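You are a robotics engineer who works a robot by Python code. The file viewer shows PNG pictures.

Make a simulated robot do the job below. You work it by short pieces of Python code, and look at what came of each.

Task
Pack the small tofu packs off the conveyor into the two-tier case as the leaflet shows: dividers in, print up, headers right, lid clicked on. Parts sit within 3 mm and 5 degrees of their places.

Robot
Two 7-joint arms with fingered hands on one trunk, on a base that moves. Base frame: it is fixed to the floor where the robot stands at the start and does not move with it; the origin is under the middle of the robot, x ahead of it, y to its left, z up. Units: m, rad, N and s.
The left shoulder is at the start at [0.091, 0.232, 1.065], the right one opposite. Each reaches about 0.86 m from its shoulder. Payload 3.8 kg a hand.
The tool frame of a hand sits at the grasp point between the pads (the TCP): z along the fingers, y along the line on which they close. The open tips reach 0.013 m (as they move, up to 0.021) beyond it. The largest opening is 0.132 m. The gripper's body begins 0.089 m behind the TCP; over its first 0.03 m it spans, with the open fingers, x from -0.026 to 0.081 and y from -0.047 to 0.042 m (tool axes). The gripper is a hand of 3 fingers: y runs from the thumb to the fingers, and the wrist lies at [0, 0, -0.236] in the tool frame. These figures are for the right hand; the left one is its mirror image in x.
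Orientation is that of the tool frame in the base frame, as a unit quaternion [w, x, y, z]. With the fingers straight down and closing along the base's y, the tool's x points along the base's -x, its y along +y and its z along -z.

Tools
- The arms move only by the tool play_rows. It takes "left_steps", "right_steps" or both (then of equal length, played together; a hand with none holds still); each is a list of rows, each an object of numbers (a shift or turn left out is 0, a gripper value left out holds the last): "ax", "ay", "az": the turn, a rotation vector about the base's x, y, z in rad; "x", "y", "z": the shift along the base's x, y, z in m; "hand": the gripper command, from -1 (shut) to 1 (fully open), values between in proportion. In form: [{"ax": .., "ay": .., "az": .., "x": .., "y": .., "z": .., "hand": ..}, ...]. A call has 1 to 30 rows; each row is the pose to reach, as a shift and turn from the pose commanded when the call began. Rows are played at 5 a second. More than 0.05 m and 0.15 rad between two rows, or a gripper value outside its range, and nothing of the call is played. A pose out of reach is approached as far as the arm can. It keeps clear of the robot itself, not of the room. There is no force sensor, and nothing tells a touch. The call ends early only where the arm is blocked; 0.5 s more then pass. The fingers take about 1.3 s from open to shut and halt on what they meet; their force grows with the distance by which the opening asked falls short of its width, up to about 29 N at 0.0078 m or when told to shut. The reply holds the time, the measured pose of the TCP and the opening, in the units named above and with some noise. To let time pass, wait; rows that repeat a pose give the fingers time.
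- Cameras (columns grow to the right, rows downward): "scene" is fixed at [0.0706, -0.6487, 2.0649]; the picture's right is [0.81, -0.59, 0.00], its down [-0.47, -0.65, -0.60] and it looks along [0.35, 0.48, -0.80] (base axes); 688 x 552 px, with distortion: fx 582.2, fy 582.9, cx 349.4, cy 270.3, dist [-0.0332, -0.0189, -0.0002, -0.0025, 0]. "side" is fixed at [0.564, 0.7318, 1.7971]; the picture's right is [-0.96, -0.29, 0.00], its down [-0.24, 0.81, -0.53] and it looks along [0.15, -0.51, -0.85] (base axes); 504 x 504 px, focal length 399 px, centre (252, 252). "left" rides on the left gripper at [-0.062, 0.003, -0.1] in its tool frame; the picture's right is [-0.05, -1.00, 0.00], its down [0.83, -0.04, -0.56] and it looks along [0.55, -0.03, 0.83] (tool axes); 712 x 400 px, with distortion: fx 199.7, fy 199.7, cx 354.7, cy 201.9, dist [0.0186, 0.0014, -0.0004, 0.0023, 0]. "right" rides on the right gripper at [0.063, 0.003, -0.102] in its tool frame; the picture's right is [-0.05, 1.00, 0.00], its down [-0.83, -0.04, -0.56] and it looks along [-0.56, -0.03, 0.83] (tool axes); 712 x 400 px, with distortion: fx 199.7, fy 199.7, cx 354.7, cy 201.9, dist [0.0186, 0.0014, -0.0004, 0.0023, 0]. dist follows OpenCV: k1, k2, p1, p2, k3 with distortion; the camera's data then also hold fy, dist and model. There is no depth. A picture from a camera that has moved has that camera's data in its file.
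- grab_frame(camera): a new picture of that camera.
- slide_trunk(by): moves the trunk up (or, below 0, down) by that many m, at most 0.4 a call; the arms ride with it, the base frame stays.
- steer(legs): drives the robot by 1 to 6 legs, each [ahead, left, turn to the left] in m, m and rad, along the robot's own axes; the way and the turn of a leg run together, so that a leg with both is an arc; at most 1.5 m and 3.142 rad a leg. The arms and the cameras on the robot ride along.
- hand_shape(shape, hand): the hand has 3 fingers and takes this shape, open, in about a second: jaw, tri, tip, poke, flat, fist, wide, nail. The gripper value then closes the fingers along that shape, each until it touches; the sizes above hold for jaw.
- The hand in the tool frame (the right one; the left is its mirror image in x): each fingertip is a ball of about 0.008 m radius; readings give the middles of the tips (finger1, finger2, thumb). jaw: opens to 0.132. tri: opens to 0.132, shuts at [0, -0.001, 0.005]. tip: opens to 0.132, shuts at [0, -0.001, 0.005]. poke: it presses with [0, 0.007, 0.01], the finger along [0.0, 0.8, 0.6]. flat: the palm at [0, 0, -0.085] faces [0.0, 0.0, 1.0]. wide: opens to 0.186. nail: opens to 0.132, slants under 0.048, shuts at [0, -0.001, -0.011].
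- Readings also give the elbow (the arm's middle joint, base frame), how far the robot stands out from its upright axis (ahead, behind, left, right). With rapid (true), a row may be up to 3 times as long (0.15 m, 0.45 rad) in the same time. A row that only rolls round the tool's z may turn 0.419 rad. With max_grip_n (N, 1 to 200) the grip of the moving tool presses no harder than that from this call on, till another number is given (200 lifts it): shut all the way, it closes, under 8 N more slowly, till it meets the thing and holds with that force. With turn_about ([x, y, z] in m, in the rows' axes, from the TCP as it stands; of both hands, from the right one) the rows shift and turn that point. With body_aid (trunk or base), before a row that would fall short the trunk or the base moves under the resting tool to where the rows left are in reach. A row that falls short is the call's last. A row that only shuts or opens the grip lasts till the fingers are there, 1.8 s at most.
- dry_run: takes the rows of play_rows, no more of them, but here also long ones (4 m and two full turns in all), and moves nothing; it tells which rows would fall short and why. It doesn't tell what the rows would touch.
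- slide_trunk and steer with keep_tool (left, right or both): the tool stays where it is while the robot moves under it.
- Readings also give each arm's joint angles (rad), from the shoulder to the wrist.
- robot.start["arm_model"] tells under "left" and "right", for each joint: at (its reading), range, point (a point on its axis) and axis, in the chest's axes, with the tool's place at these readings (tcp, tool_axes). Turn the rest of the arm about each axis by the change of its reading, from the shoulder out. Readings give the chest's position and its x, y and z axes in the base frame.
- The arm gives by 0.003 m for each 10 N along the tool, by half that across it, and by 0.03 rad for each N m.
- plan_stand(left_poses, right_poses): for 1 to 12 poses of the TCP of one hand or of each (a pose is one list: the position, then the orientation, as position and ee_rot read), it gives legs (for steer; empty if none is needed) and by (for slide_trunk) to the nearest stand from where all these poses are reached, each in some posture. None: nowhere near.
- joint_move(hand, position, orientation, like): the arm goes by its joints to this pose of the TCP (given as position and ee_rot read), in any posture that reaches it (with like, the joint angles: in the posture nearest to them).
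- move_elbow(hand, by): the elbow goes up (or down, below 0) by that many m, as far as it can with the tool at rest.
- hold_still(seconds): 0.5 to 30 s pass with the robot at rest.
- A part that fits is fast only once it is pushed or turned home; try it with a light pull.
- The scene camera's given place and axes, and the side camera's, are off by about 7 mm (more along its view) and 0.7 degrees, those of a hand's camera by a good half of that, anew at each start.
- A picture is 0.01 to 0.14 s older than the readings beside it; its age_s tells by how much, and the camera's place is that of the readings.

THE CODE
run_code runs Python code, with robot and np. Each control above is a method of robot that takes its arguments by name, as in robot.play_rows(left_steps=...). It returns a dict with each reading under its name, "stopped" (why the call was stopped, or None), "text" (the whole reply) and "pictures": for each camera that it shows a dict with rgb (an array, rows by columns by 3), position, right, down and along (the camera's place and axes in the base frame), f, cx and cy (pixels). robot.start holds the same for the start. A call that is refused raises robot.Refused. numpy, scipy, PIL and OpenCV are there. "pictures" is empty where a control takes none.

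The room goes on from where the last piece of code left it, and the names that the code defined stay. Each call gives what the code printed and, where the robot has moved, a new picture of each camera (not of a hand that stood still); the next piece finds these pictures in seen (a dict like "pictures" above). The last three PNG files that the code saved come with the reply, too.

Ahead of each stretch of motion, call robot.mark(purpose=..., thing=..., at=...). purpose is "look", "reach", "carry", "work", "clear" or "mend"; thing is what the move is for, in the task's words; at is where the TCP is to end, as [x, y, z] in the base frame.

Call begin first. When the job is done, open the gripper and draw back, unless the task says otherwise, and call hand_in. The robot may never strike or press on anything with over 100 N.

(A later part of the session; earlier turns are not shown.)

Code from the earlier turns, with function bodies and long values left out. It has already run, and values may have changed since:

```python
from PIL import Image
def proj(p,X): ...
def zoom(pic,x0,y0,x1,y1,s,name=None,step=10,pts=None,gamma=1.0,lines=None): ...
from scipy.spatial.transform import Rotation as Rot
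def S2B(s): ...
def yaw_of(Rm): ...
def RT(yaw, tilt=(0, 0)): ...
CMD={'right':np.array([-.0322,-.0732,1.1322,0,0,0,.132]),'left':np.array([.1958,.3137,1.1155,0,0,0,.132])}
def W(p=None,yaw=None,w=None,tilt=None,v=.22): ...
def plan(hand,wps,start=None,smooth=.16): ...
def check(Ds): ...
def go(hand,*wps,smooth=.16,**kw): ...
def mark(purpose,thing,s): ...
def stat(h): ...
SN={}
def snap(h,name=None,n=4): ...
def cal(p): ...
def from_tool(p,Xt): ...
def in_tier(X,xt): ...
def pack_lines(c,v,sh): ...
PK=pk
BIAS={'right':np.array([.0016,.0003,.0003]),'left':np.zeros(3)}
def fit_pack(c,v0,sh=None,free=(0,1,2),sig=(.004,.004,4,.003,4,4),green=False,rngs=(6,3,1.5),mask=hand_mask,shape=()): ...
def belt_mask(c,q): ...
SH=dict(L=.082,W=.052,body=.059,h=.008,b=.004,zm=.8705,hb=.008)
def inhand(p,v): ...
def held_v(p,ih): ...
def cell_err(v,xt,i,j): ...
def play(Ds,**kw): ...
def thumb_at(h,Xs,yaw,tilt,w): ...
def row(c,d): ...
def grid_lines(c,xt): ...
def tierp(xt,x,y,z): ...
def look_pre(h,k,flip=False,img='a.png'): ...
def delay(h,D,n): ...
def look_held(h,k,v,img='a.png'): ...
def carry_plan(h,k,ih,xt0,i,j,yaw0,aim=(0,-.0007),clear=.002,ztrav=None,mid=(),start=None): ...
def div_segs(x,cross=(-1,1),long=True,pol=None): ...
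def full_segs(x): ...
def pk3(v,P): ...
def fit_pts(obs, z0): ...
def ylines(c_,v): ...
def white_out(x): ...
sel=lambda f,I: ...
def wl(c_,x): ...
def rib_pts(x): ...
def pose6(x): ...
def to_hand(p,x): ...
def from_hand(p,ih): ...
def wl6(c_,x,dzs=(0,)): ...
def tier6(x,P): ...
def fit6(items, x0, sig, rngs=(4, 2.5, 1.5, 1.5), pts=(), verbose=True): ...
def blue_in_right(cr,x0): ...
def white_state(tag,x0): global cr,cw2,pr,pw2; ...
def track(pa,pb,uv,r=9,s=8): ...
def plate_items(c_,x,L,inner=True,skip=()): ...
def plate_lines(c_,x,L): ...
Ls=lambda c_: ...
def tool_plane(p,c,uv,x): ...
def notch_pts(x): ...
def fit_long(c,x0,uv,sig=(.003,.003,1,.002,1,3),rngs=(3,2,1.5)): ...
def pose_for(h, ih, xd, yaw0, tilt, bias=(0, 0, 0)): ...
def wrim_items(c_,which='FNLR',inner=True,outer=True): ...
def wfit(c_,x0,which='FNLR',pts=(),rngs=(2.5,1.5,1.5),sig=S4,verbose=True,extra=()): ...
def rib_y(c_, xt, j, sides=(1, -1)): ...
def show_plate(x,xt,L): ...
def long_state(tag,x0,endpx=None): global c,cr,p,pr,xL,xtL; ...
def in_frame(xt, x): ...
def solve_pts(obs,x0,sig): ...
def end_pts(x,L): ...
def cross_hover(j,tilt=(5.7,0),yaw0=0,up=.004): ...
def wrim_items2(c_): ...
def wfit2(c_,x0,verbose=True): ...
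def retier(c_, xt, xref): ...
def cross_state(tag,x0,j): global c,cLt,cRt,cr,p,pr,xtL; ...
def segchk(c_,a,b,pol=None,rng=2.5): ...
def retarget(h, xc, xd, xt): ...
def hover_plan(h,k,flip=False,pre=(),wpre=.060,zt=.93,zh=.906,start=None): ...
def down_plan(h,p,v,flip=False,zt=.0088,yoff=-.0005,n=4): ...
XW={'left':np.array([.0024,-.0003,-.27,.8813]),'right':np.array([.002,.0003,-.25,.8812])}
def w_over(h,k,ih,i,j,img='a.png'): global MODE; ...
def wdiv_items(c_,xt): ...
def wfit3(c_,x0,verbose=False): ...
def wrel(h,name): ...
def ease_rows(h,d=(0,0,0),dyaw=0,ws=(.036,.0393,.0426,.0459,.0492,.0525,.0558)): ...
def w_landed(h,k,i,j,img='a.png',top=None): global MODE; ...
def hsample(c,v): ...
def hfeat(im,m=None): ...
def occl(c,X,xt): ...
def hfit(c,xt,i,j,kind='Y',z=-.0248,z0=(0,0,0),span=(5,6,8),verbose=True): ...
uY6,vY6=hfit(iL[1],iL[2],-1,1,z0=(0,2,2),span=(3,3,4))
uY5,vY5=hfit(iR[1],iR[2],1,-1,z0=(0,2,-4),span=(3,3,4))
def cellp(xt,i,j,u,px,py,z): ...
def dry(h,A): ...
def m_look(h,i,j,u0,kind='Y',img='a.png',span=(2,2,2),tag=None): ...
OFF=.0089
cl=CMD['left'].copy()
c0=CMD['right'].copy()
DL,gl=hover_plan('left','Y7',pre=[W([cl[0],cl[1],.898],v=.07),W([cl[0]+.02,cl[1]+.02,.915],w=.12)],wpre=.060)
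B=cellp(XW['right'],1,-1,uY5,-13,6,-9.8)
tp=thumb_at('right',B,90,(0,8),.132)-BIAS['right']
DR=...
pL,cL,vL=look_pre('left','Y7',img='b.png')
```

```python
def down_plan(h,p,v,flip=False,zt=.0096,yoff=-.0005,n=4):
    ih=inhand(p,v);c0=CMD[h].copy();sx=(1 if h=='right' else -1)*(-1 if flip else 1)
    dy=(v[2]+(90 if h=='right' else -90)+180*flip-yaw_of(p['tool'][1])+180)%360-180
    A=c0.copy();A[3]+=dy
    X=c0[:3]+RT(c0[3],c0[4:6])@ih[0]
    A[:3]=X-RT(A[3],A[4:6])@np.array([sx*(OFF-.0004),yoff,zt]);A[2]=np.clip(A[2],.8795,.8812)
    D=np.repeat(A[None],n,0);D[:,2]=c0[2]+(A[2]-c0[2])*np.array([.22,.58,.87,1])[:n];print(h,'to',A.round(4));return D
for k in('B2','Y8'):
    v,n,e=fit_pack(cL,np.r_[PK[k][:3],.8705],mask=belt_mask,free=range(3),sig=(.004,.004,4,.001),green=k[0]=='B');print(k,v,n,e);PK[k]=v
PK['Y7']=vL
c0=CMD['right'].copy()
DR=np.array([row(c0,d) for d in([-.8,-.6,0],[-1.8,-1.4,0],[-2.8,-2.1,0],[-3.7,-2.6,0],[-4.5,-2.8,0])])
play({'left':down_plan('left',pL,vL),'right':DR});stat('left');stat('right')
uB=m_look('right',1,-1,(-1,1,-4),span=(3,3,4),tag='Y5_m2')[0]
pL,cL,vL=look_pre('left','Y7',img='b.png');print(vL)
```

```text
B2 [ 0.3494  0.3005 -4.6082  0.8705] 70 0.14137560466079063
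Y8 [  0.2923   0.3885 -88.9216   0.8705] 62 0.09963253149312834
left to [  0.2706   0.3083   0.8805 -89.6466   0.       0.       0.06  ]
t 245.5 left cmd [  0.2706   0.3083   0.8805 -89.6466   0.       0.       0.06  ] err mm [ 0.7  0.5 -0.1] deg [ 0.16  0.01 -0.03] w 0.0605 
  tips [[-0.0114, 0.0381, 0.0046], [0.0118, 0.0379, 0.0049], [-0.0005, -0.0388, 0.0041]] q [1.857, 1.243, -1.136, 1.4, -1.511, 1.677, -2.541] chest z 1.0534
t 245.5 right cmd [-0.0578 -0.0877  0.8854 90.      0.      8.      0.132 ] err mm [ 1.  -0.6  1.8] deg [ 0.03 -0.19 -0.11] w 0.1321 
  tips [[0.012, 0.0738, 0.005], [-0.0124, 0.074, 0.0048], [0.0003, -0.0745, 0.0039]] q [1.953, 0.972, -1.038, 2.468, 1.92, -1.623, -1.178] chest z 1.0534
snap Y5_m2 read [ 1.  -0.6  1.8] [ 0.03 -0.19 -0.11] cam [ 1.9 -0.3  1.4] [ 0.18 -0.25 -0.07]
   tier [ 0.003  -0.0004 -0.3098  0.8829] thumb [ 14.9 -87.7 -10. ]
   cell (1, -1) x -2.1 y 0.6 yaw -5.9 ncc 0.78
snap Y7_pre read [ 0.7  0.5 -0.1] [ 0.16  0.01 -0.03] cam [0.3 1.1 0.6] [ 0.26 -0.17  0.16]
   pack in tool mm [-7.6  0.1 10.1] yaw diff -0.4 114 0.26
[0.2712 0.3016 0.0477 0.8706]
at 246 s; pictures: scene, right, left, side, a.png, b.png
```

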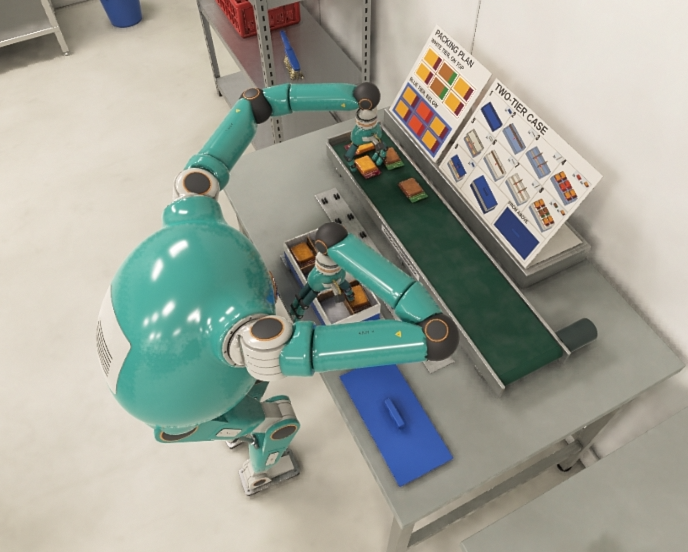

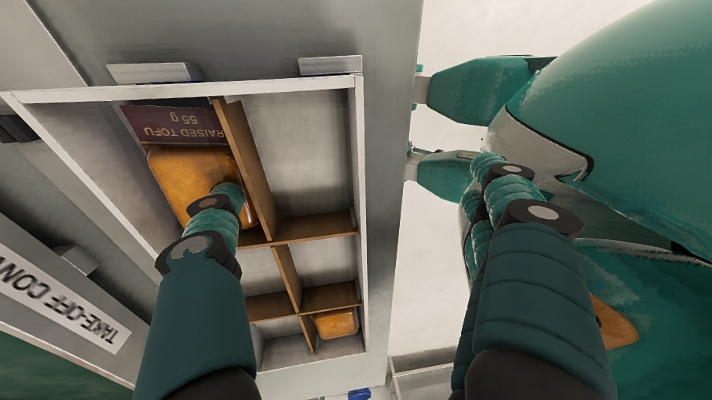

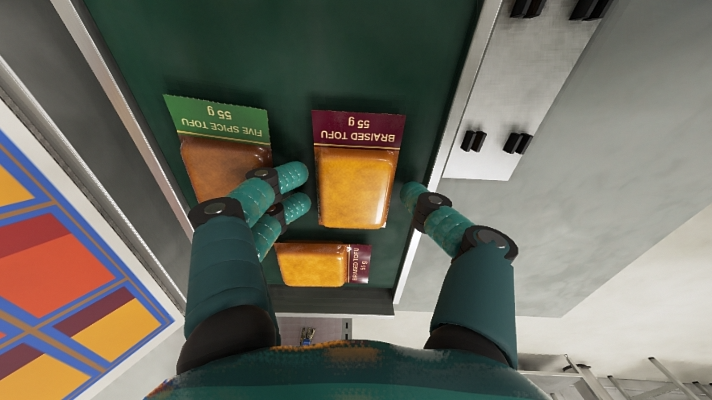

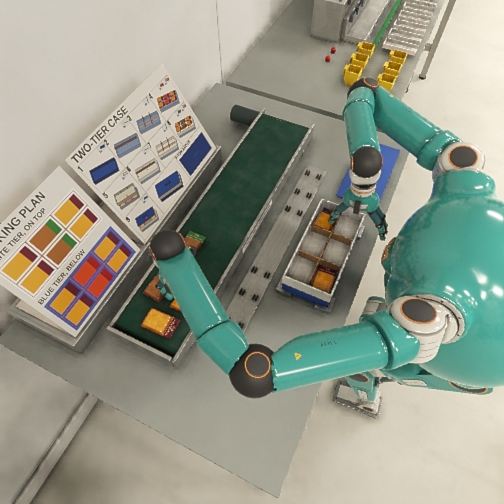

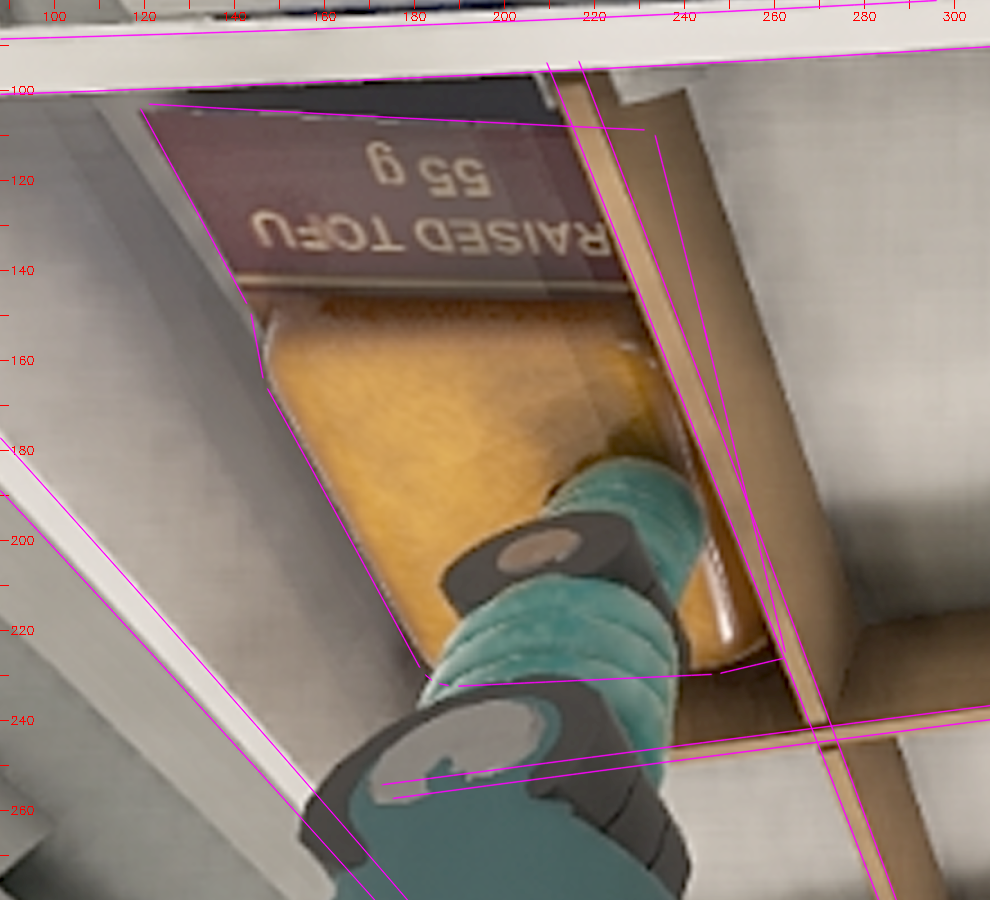

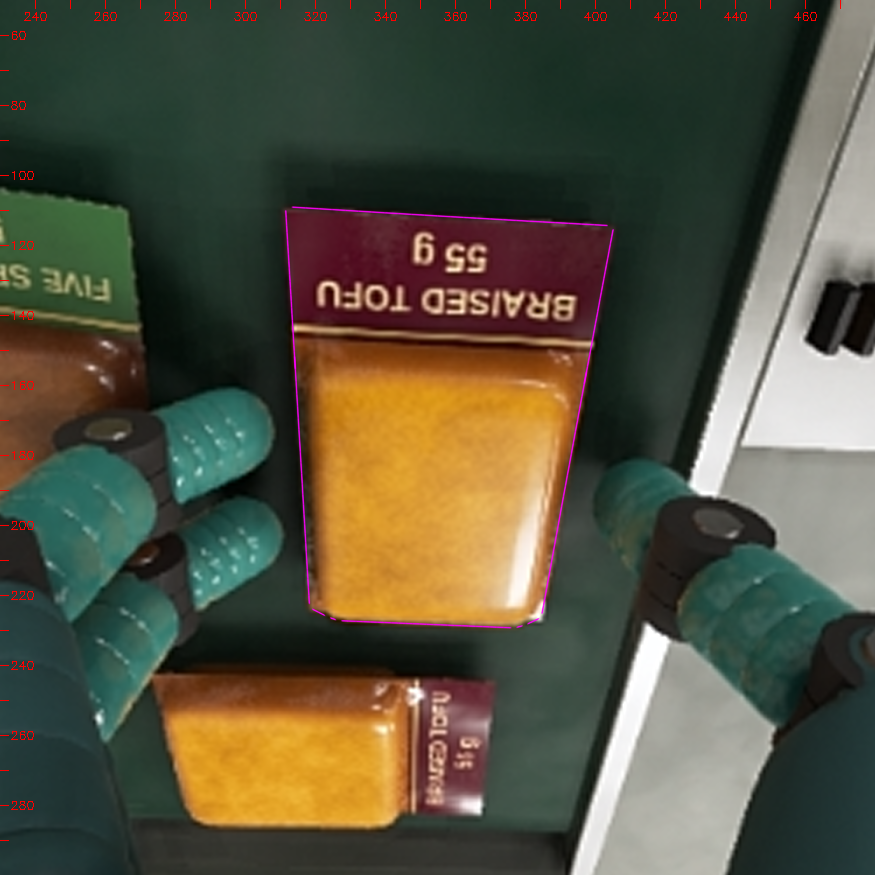

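```python
c0=CMD['right'].copy()
DR=np.array([row(c0,d) for d in([-.9,0,0],[-1.9,0,0],[-2.9,0,0],[-3.7,0,0],[-3.7,0,0])])
A=row(CMD['left'],[.3,.5,0]);A[3]-=.3;E=A.copy();E[6]=.030
DL=np.array([A,A,A,A,A]);DL[:,6]=[.060,.053,.046,.038,.030]
check({'right':DR});play({'left':DL,'right':DR});stat('left');stat('right')
uB=m_look('right',1,-1,(-3,.5,-3),span=(3,2,4),tag='Y5_m3')[0]
ihL=look_held('left','Y7',vL,'b.png');print(np.round(Rot.from_matrix(ihL[1]).as_euler('xyz',degrees=True),2))
```

```text
t 247.3 left cmd [  0.2709   0.3088   0.8805 -89.9466   0.       0.       0.03  ] err mm [ 0.6  0.1 -0.6] deg [ 0.16  0.01 -0.3 ] w 0.0459 
  tips [[-0.0123, 0.0308, 0.0058], [0.012, 0.0307, 0.0043], [-0.0002, -0.0328, 0.0039]] q [1.857, 1.243, -1.136, 1.4, -1.513, 1.676, -2.55] chest z 1.0534
t 247.3 right cmd [-0.0615 -0.0877  0.8854 90.      0.      8.      0.132 ] err mm [ 1.5 -1.6  1.6] deg [ 0.1  -0.1  -0.12] w 0.1317 
  tips [[0.012, 0.0738, 0.005], [-0.0124, 0.074, 0.0048], [0.0003, -0.0745, 0.0039]] q [1.953, 0.972, -1.035, 2.478, 1.925, -1.62, -1.168] chest z 1.0534
snap Y5_m3 read [ 1.5 -1.6  1.6] [ 0.1  -0.1  -0.12] cam [ 2.1 -0.5  2.1] [ 0.13 -0.11 -0.19]
   tier [ 0.0033 -0.0002 -0.3323  0.8831] thumb [ 11.3 -88.6 -10.1]
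   cell (1, -1) x -2.2 y 0.6 yaw -5.9 ncc 0.79
snap Y7_held read [ 0.6  0.1 -0.6] [ 0.16  0.01 -0.3 ] cam [-0.3  0.1  0.2] [ 0.16 -0.11 -0.12]
   held: in tool mm [-8.   0.   8.7] tilt [-0.7 -1.5] 114 0.09
[178.35   0.69  90.01]
at 247 s; pictures: scene, right, left, side, a.png, b.png
```

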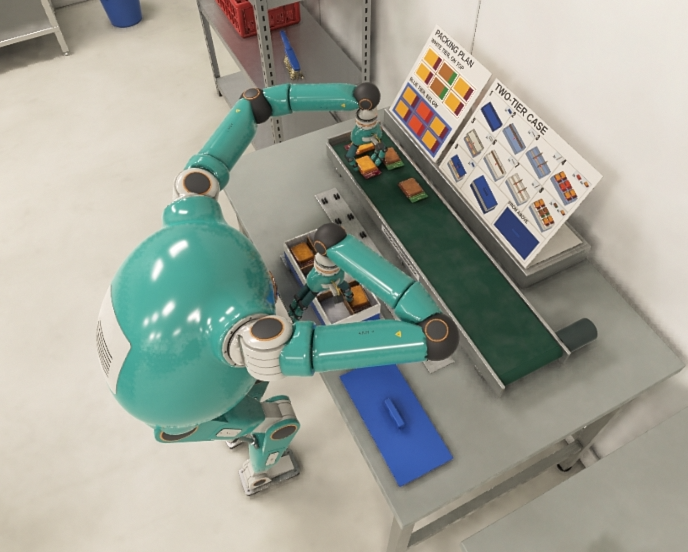

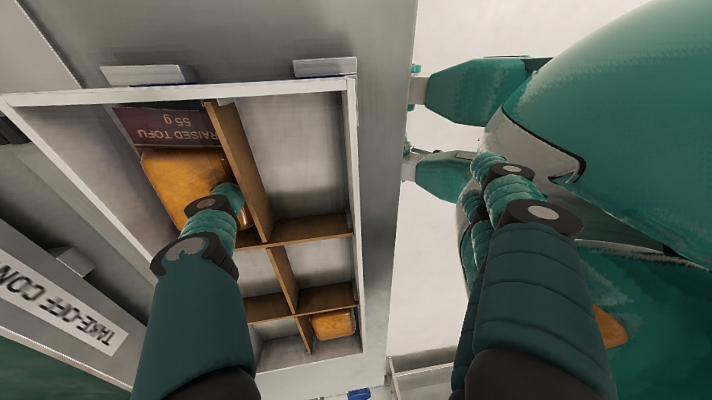

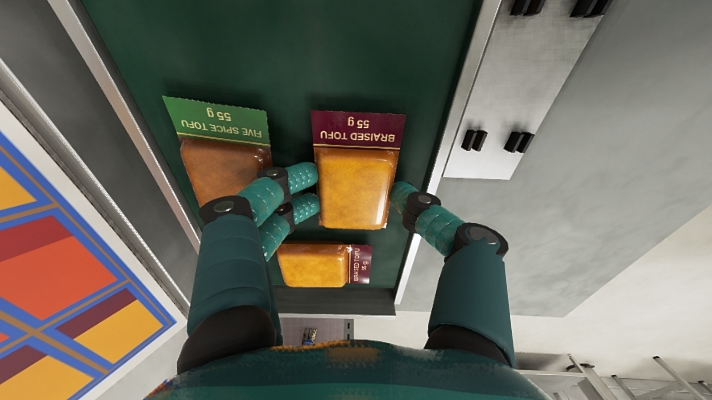

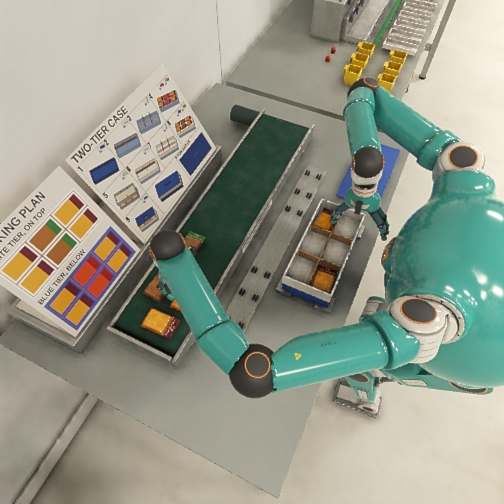

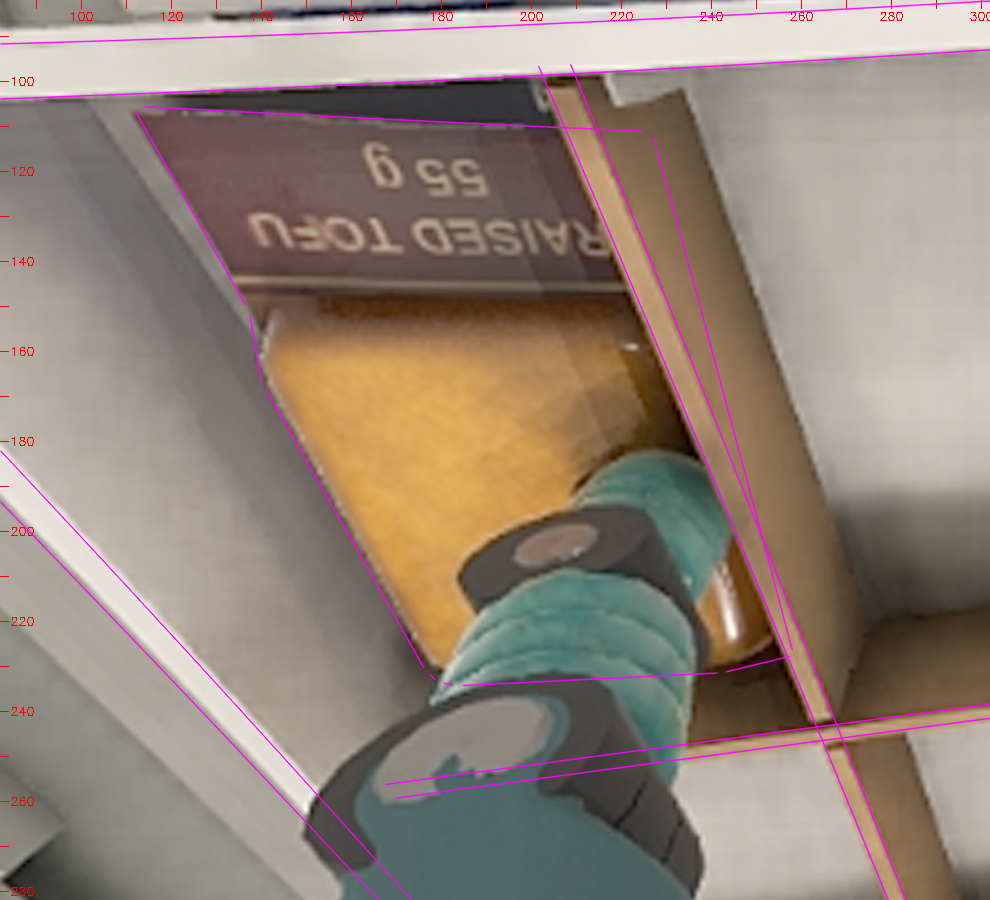

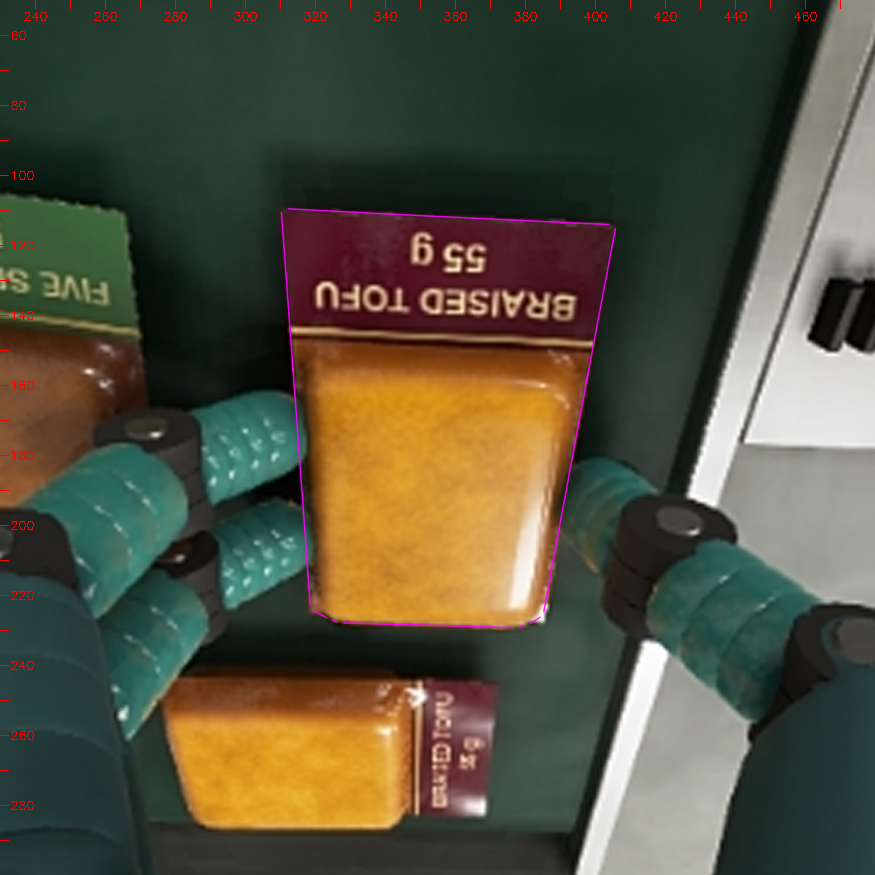

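```python
c0=CMD['right'].copy();dx,dy=18,24
go('right',W(c0[:3]+[.001,0,.0045],v=.04),W(c0[:3]+[dx*1e-3,dy*1e-3,.0045],v=.08),W(c0[:3]+[dx*1e-3,dy*1e-3,-.0012],v=.025),smooth=.1)
c1=CMD['right'].copy();play({'right':np.array([row(c1,[-d,0,0]) for d in(1,2.2,3.4,4.4,5)])});stat('right')
uB=m_look('right',1,-1,(-3,.5,-3),span=(3,2,4),tag='Y5_m4')[0]
```

```text
t 249.9 right cmd [-0.0485 -0.0637  0.8842 90.      0.      8.      0.132 ] err mm [ 1.4 -0.   1. ] deg [ 0.05 -0.51 -0.19] w 0.1318 
  tips [[0.012, 0.0738, 0.005], [-0.0124, 0.074, 0.0048], [0.0, -0.0755, 0.0031]] q [2.0, 0.901, -1.079, 2.391, 1.902, -1.618, -1.176] chest z 1.0504
snap Y5_m4 read [ 1.4 -0.   1. ] [ 0.05 -0.51 -0.19] cam [3.4 0.5 0.9] [ 0.12 -0.42 -0.16]
   tier [ 0.0024  0.0006 -0.2138  0.8823] thumb [ 25.6 -64.2 -10.9]
   cell (1, -1) x -2.9 y 2.0 yaw -5.3 ncc 0.88
at 250 s; pictures: scene, right, side, a.png
```

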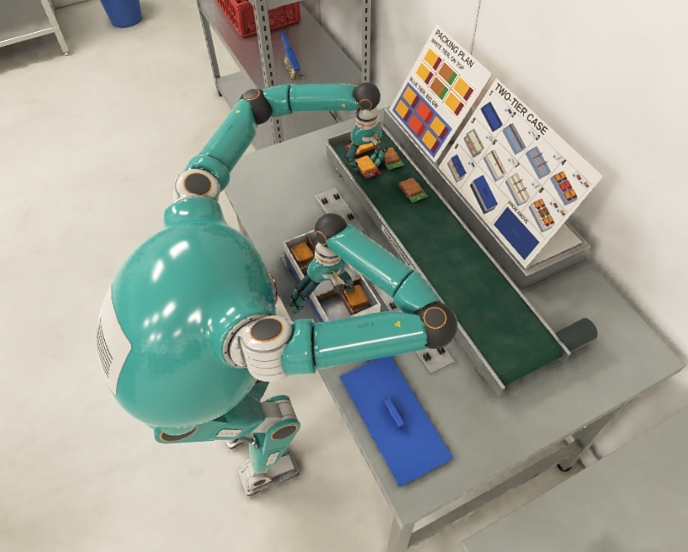

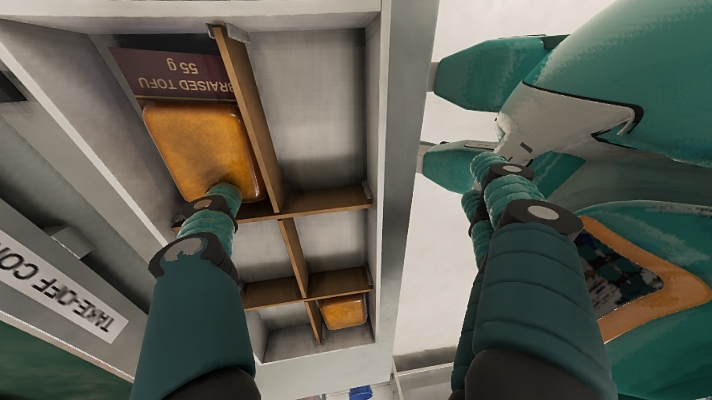

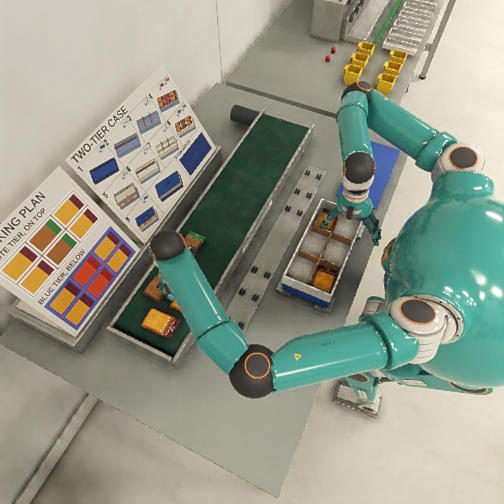

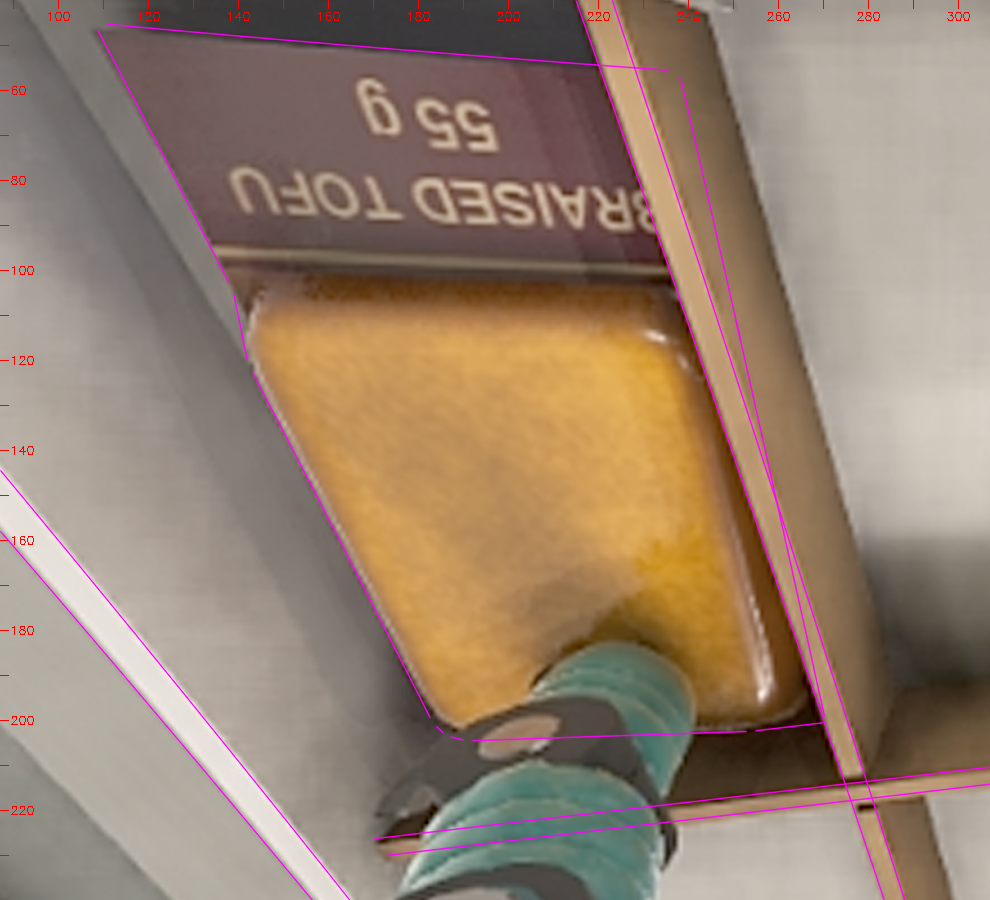

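```python
c1=CMD['right'].copy();play({'right':np.array([row(c1,d) for d in([-.2,-.1,-1],[-1.3,-.7,-1.2],[-2.4,-1.3,-1.2],[-3.5,-1.9,-1.2])])});stat('right')
uB=m_look('right',1,-1,(-4,1,-3),span=(3,2,4),tag='Y5_m5')[0]
ims=[zoom(SN[k],150,165,270,275,3.3,step=10) for k in('c2_overR','Y5_m1','Y5_m4','Y5_m5')];Image.fromarray(np.hstack(ims)).save('b.png')
```

```text
t 251.1 right cmd [-0.052  -0.0656  0.883  90.      0.      8.      0.132 ] err mm [2.6 1.8 1.5] deg [ 0.17 -0.91 -0.03] w 0.1319 
  tips [[0.012, 0.0738, 0.005], [-0.0124, 0.074, 0.0048], [-0.0002, -0.0755, 0.0034]] q [2.002, 0.901, -1.077, 2.41, 1.897, -1.614, -1.161] chest z 1.0504
snap Y5_m5 read [2.6 1.8 1.5] [ 0.17 -0.91 -0.03] cam [4.5 1.4 1.7] [ 0.16 -0.89 -0.09]
   tier [ 0.0034  0.0008 -0.3631  0.8822] thumb [ 22.6 -64.6 -10.9]
   cell (1, -1) x -4.4 y 2.1 yaw -2.7 ncc 0.86
at 251 s; pictures: scene, right, side, a.png, b.png
```

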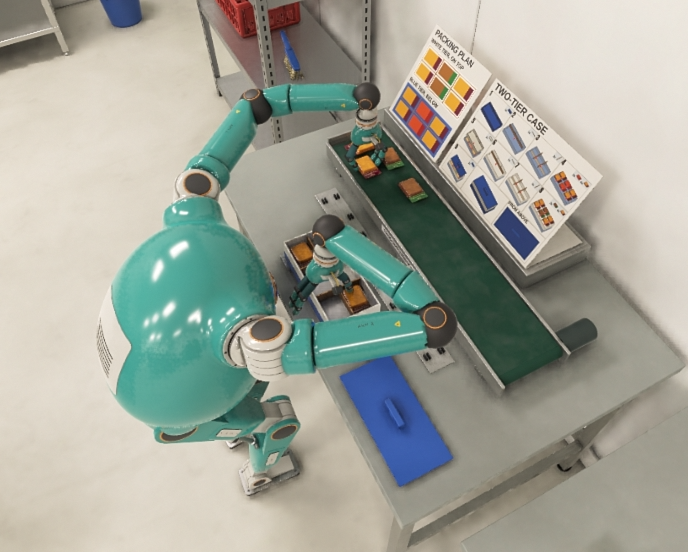

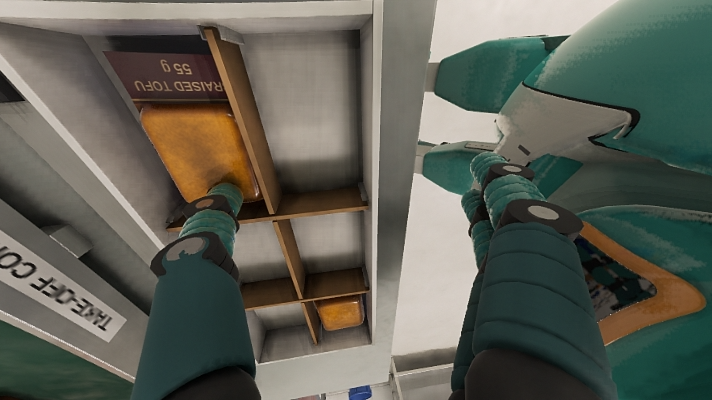

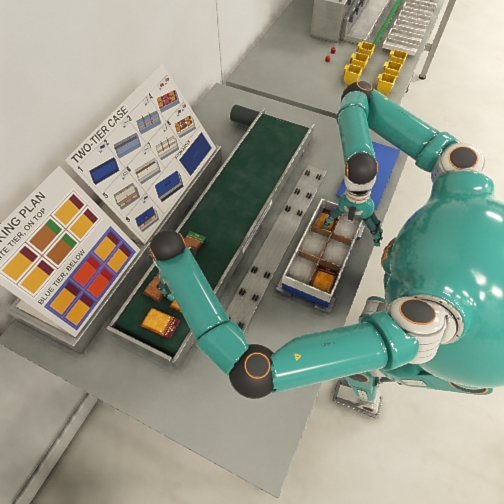

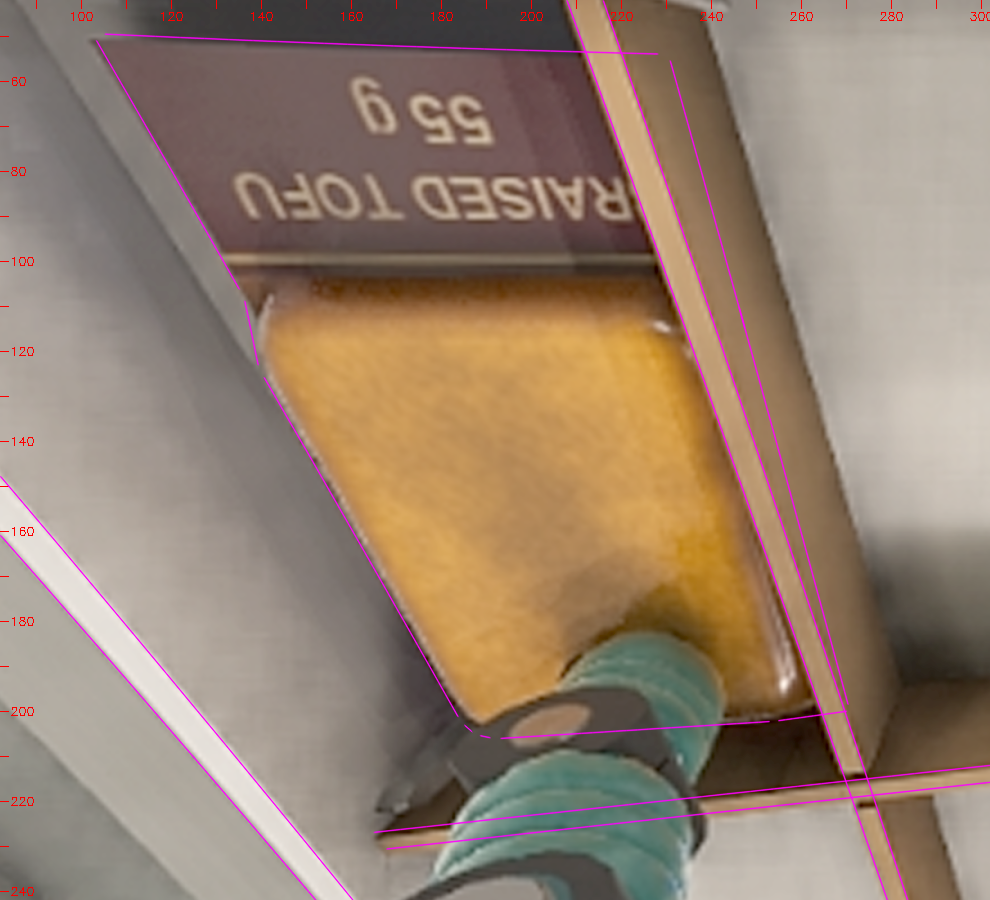

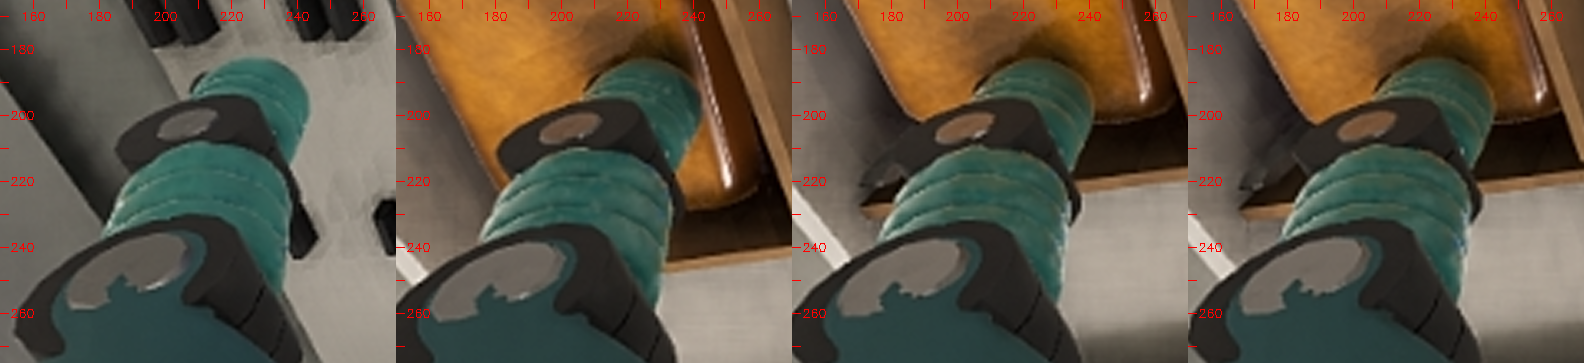

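```python
c0=CMD['right'].copy();q=c0[:3]+[-.0045,-.034,0];q[2]=.8850
go('right',W(c0[:3]+[.001,.0005,.009],v=.035),W(c0[:3]+[.001,.0005,.0095],v=.004),W(np.r_[q[:2],.8925],v=.09),W(q,v=.025),smooth=.1)
c1=CMD['right'].copy();play({'right':np.array([row(c1,d) for d in([.6,-.3,0],[1.8,-.8,0],[3,-1.3,0],[4.2,-1.8,0],[5.2,-2.2,0])])});stat('right')
uB=m_look('right',1,-1,(0,0.5,-2),span=(4,3,4),tag='Y5_m6')[0]
```

```text
t 254.6 right cmd [-0.0513 -0.1018  0.885  90.      0.      8.      0.132 ] err mm [1.7 0.2 0.5] deg [ 0.13 -0.43 -0.03] w 0.1312 
  tips [[0.012, 0.0738, 0.005], [-0.0124, 0.074, 0.0048], [-0.0002, -0.0761, 0.0046]] q [1.944, 1.04, -1.023, 2.475, 1.936, -1.628, -1.237] chest z 1.0504
snap Y5_m6 read [1.7 0.2 0.5] [ 0.13 -0.43 -0.03] cam [ 3.3 -0.2  1. ] [ 0.21 -0.45  0.04]
   tier [ 0.0031  0.0007 -0.2889  0.8821] thumb [  22.5 -102.3  -10.2]
   cell (1, -1) x -2.5 y 0.5 yaw -0.5 ncc 0.75
at 255 s; pictures: scene, right, side, a.png
```

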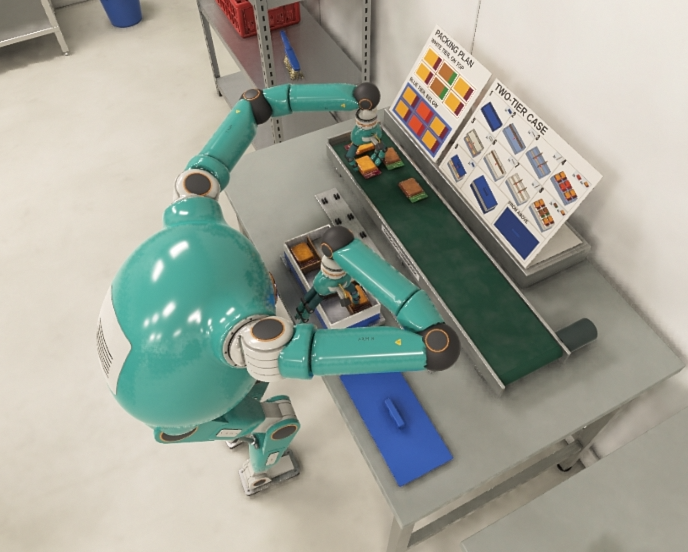

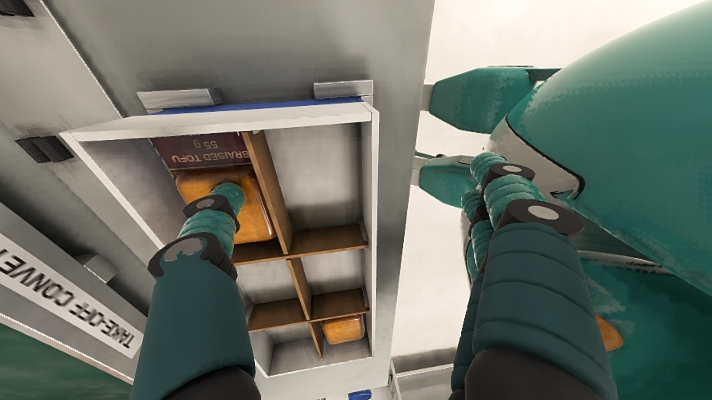

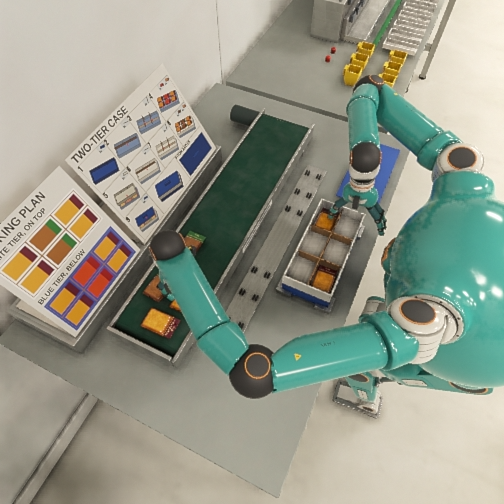

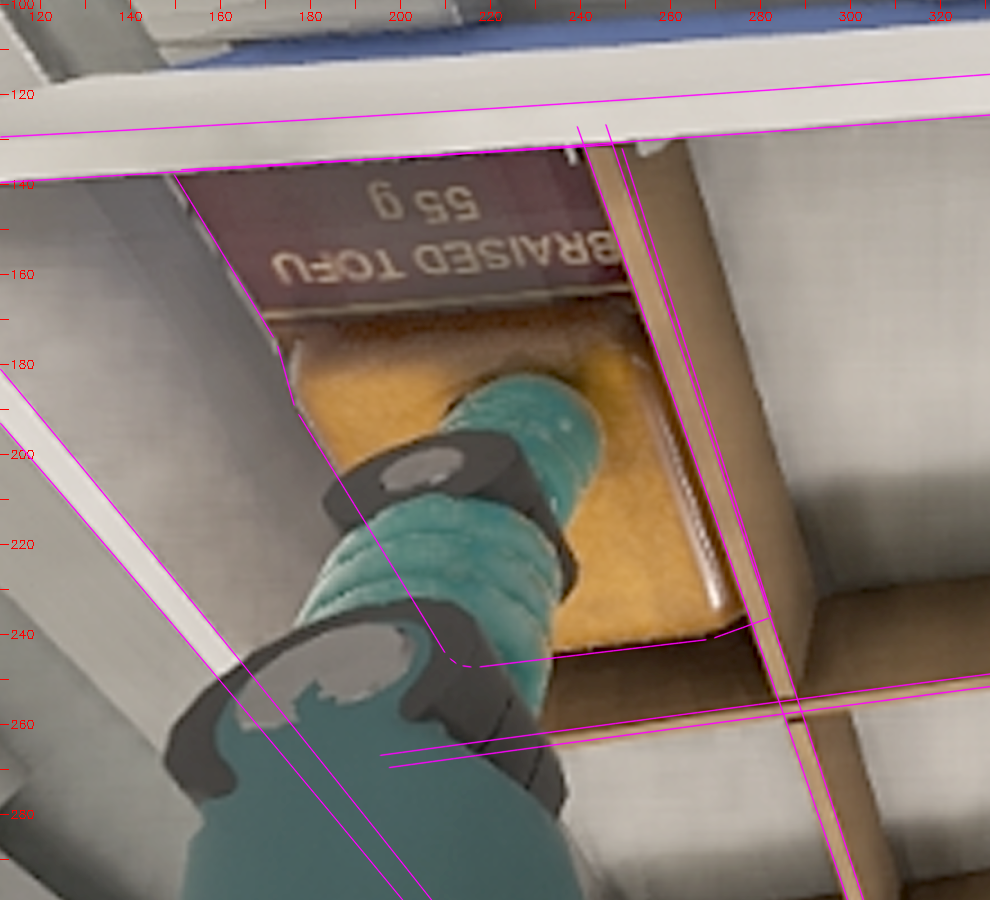

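```python
c1=CMD['right'].copy();play({'right':np.array([row(c1,d) for d in([1,-.1,0],[2.2,-.2,0],[3.3,-.3,0])])});stat('right')
uB=m_look('right',1,-1,(0,0.5,0),span=(3,2,2),tag='Y5_m7')[0]
```

```text
t 255.6 right cmd [-0.048  -0.1021  0.885  90.      0.      8.      0.132 ] err mm [ 1.  -1.   0.4] deg [ 0.21 -0.5  -0.12] w 0.1319 
  tips [[0.012, 0.0738, 0.005], [-0.0124, 0.074, 0.0048], [-0.0002, -0.0745, 0.0051]] q [1.943, 1.044, -1.023, 2.47, 1.932, -1.632, -1.246] chest z 1.0504
snap Y5_m7 read [ 1.  -1.   0.4] [ 0.21 -0.5  -0.12] cam [ 2.5 -0.6  0.2] [ 0.13 -0.51 -0.06]
   tier [ 0.0034 -0.0002 -0.2789  0.8815] thumb [  24.7 -102.6   -9.9]
   cell (1, -1) x 0.4 y 0.4 yaw -0.2 ncc 0.73
at 256 s; pictures: scene, side, a.png
```

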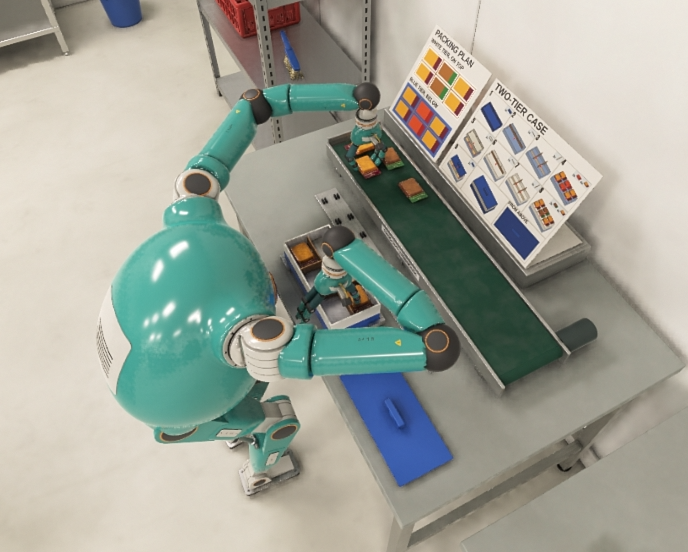

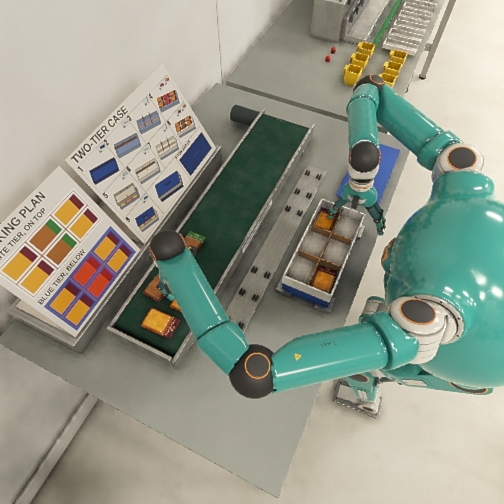

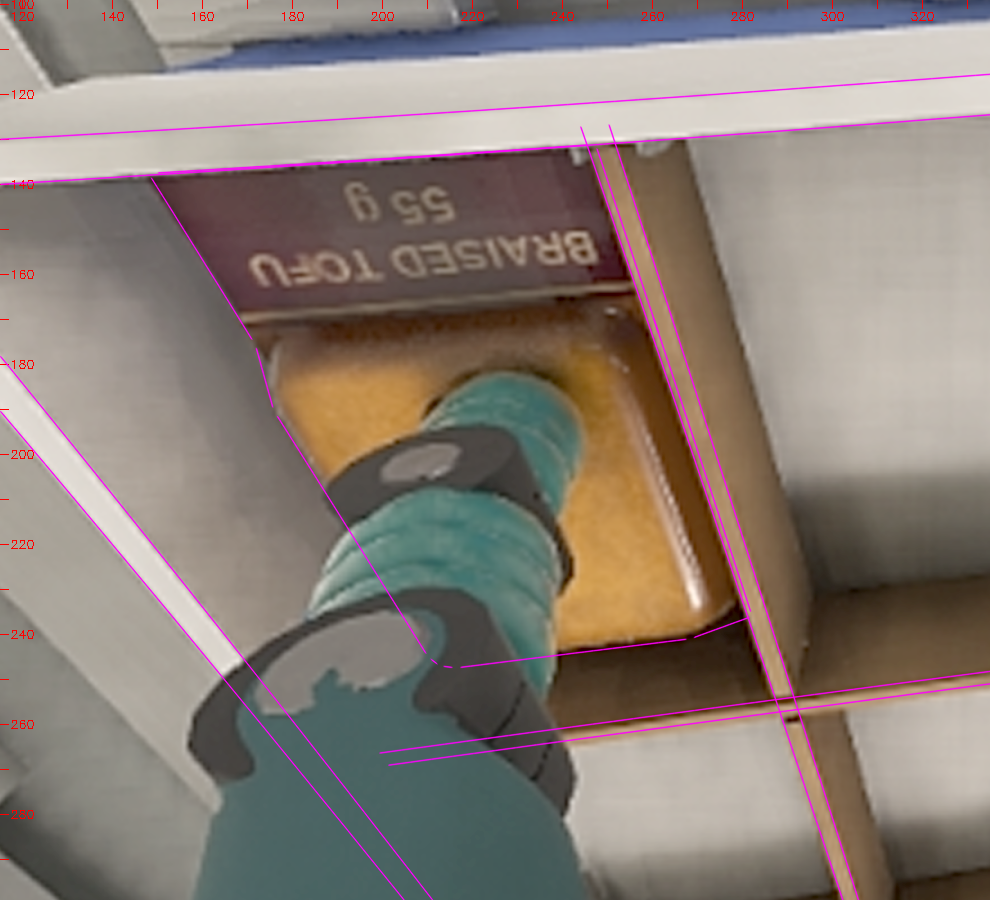

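```python
c0=CMD['right'].copy()
DR=plan('right',[W(c0[:3]+[-.0005,0,.008],v=.035),W(c0[:3]+[0,0,.028],v=.1),W([-.025,-.19,.918],tilt=(0,4),w=.11),W([-.0245,-.36,.895],tilt=(0,0),w=.045),W([-.0245,-.382,.875],v=.12)])
DL,tl=carry_plan('left','Y7',ihL,XW['left'],-1,-1,-90,aim=(0,-.0003),ztrav=.93,mid=[W([.18,.19,.925])])
print(len(DL),len(DR),tl);check({'left':DL,'right':DR})
mark('carry','yellow tofu pack',tl)
play({'left':DL,'right':DR});stat('left');stat('right')
def w_over(h,k,ih,i,j,img='a.png'):
    p,c,xt=wrel(h,k+'_over');d,a=cell_err(held_v(p,ih),xt,i,j)
    zoom(p,170,20,560,330,3,img,gamma=.8,lines=pack_lines(c,held_v(p,ih),SH)+grid_lines(c,xt));return p,c,xt,d,a
oL=w_over('left','Y7',ihL,-1,-1,'a.png');hfit(oL[1],oL[2],1,-1,span=(2,2,2));
```

```text
18 12 [-0.0305 -0.0875  0.8963]
t 259.9 left cmd [ -0.0305  -0.0875   0.8963 -90.26     0.       0.       0.03  ] err mm [-0.1 -0.8  0.1] deg [-0.16 -0.01  0.09] w 0.0453 
  tips [[-0.0123, 0.0308, 0.0058], [0.012, 0.0307, 0.0043], [-0.0002, -0.0328, 0.0039]] q [2.243, 0.442, -1.218, 1.995, -1.365, 1.595, -1.087] chest z 1.0501
t 259.9 right cmd [-0.0245 -0.382   0.875  90.      0.      0.      0.045 ] err mm [1.5 0.3 0.3] deg [ 0.16  0.01 -0.08] w 0.0453 
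  tips [[0.0124, 0.0302, 0.0054], [-0.0127, 0.0298, 0.0045], [-0.0004, -0.0313, 0.0037]] q [0.185, 1.415, 0.721, 2.389, 1.74, -1.957, -2.323] chest z 1.0501
snap Y7_over read [-0.1 -0.8  0.1] [-0.16 -0.01  0.09] cam [-0.9 -1.   2.6] [-0.08  0.04  0.33]
  segs [(0, 12, 0.01), (1, 11, -0.05), (2, 33, 0.1), (3, 36, -0.09), (4, 33, -0.06), (5, 34, 0.28), (6, 25, 0.23), (7, 40, 0.0), (8, 4, -1.05), (9, 26, 0.64), (10, 31, 0.09)]
   rim [ 0.0026 -0.0013 -0.3583  0.8819]  TCP above rim mm 15.75
   pack offset mm x -0.5 y -0.3, seam z 7.1, yaw 0.3 [-0.7 -1.8]
   cell (1, -1) x 0.2 y 0.6 yaw -0.1 ncc 0.79
at 260 s; pictures: scene, right, left, side, a.png
```

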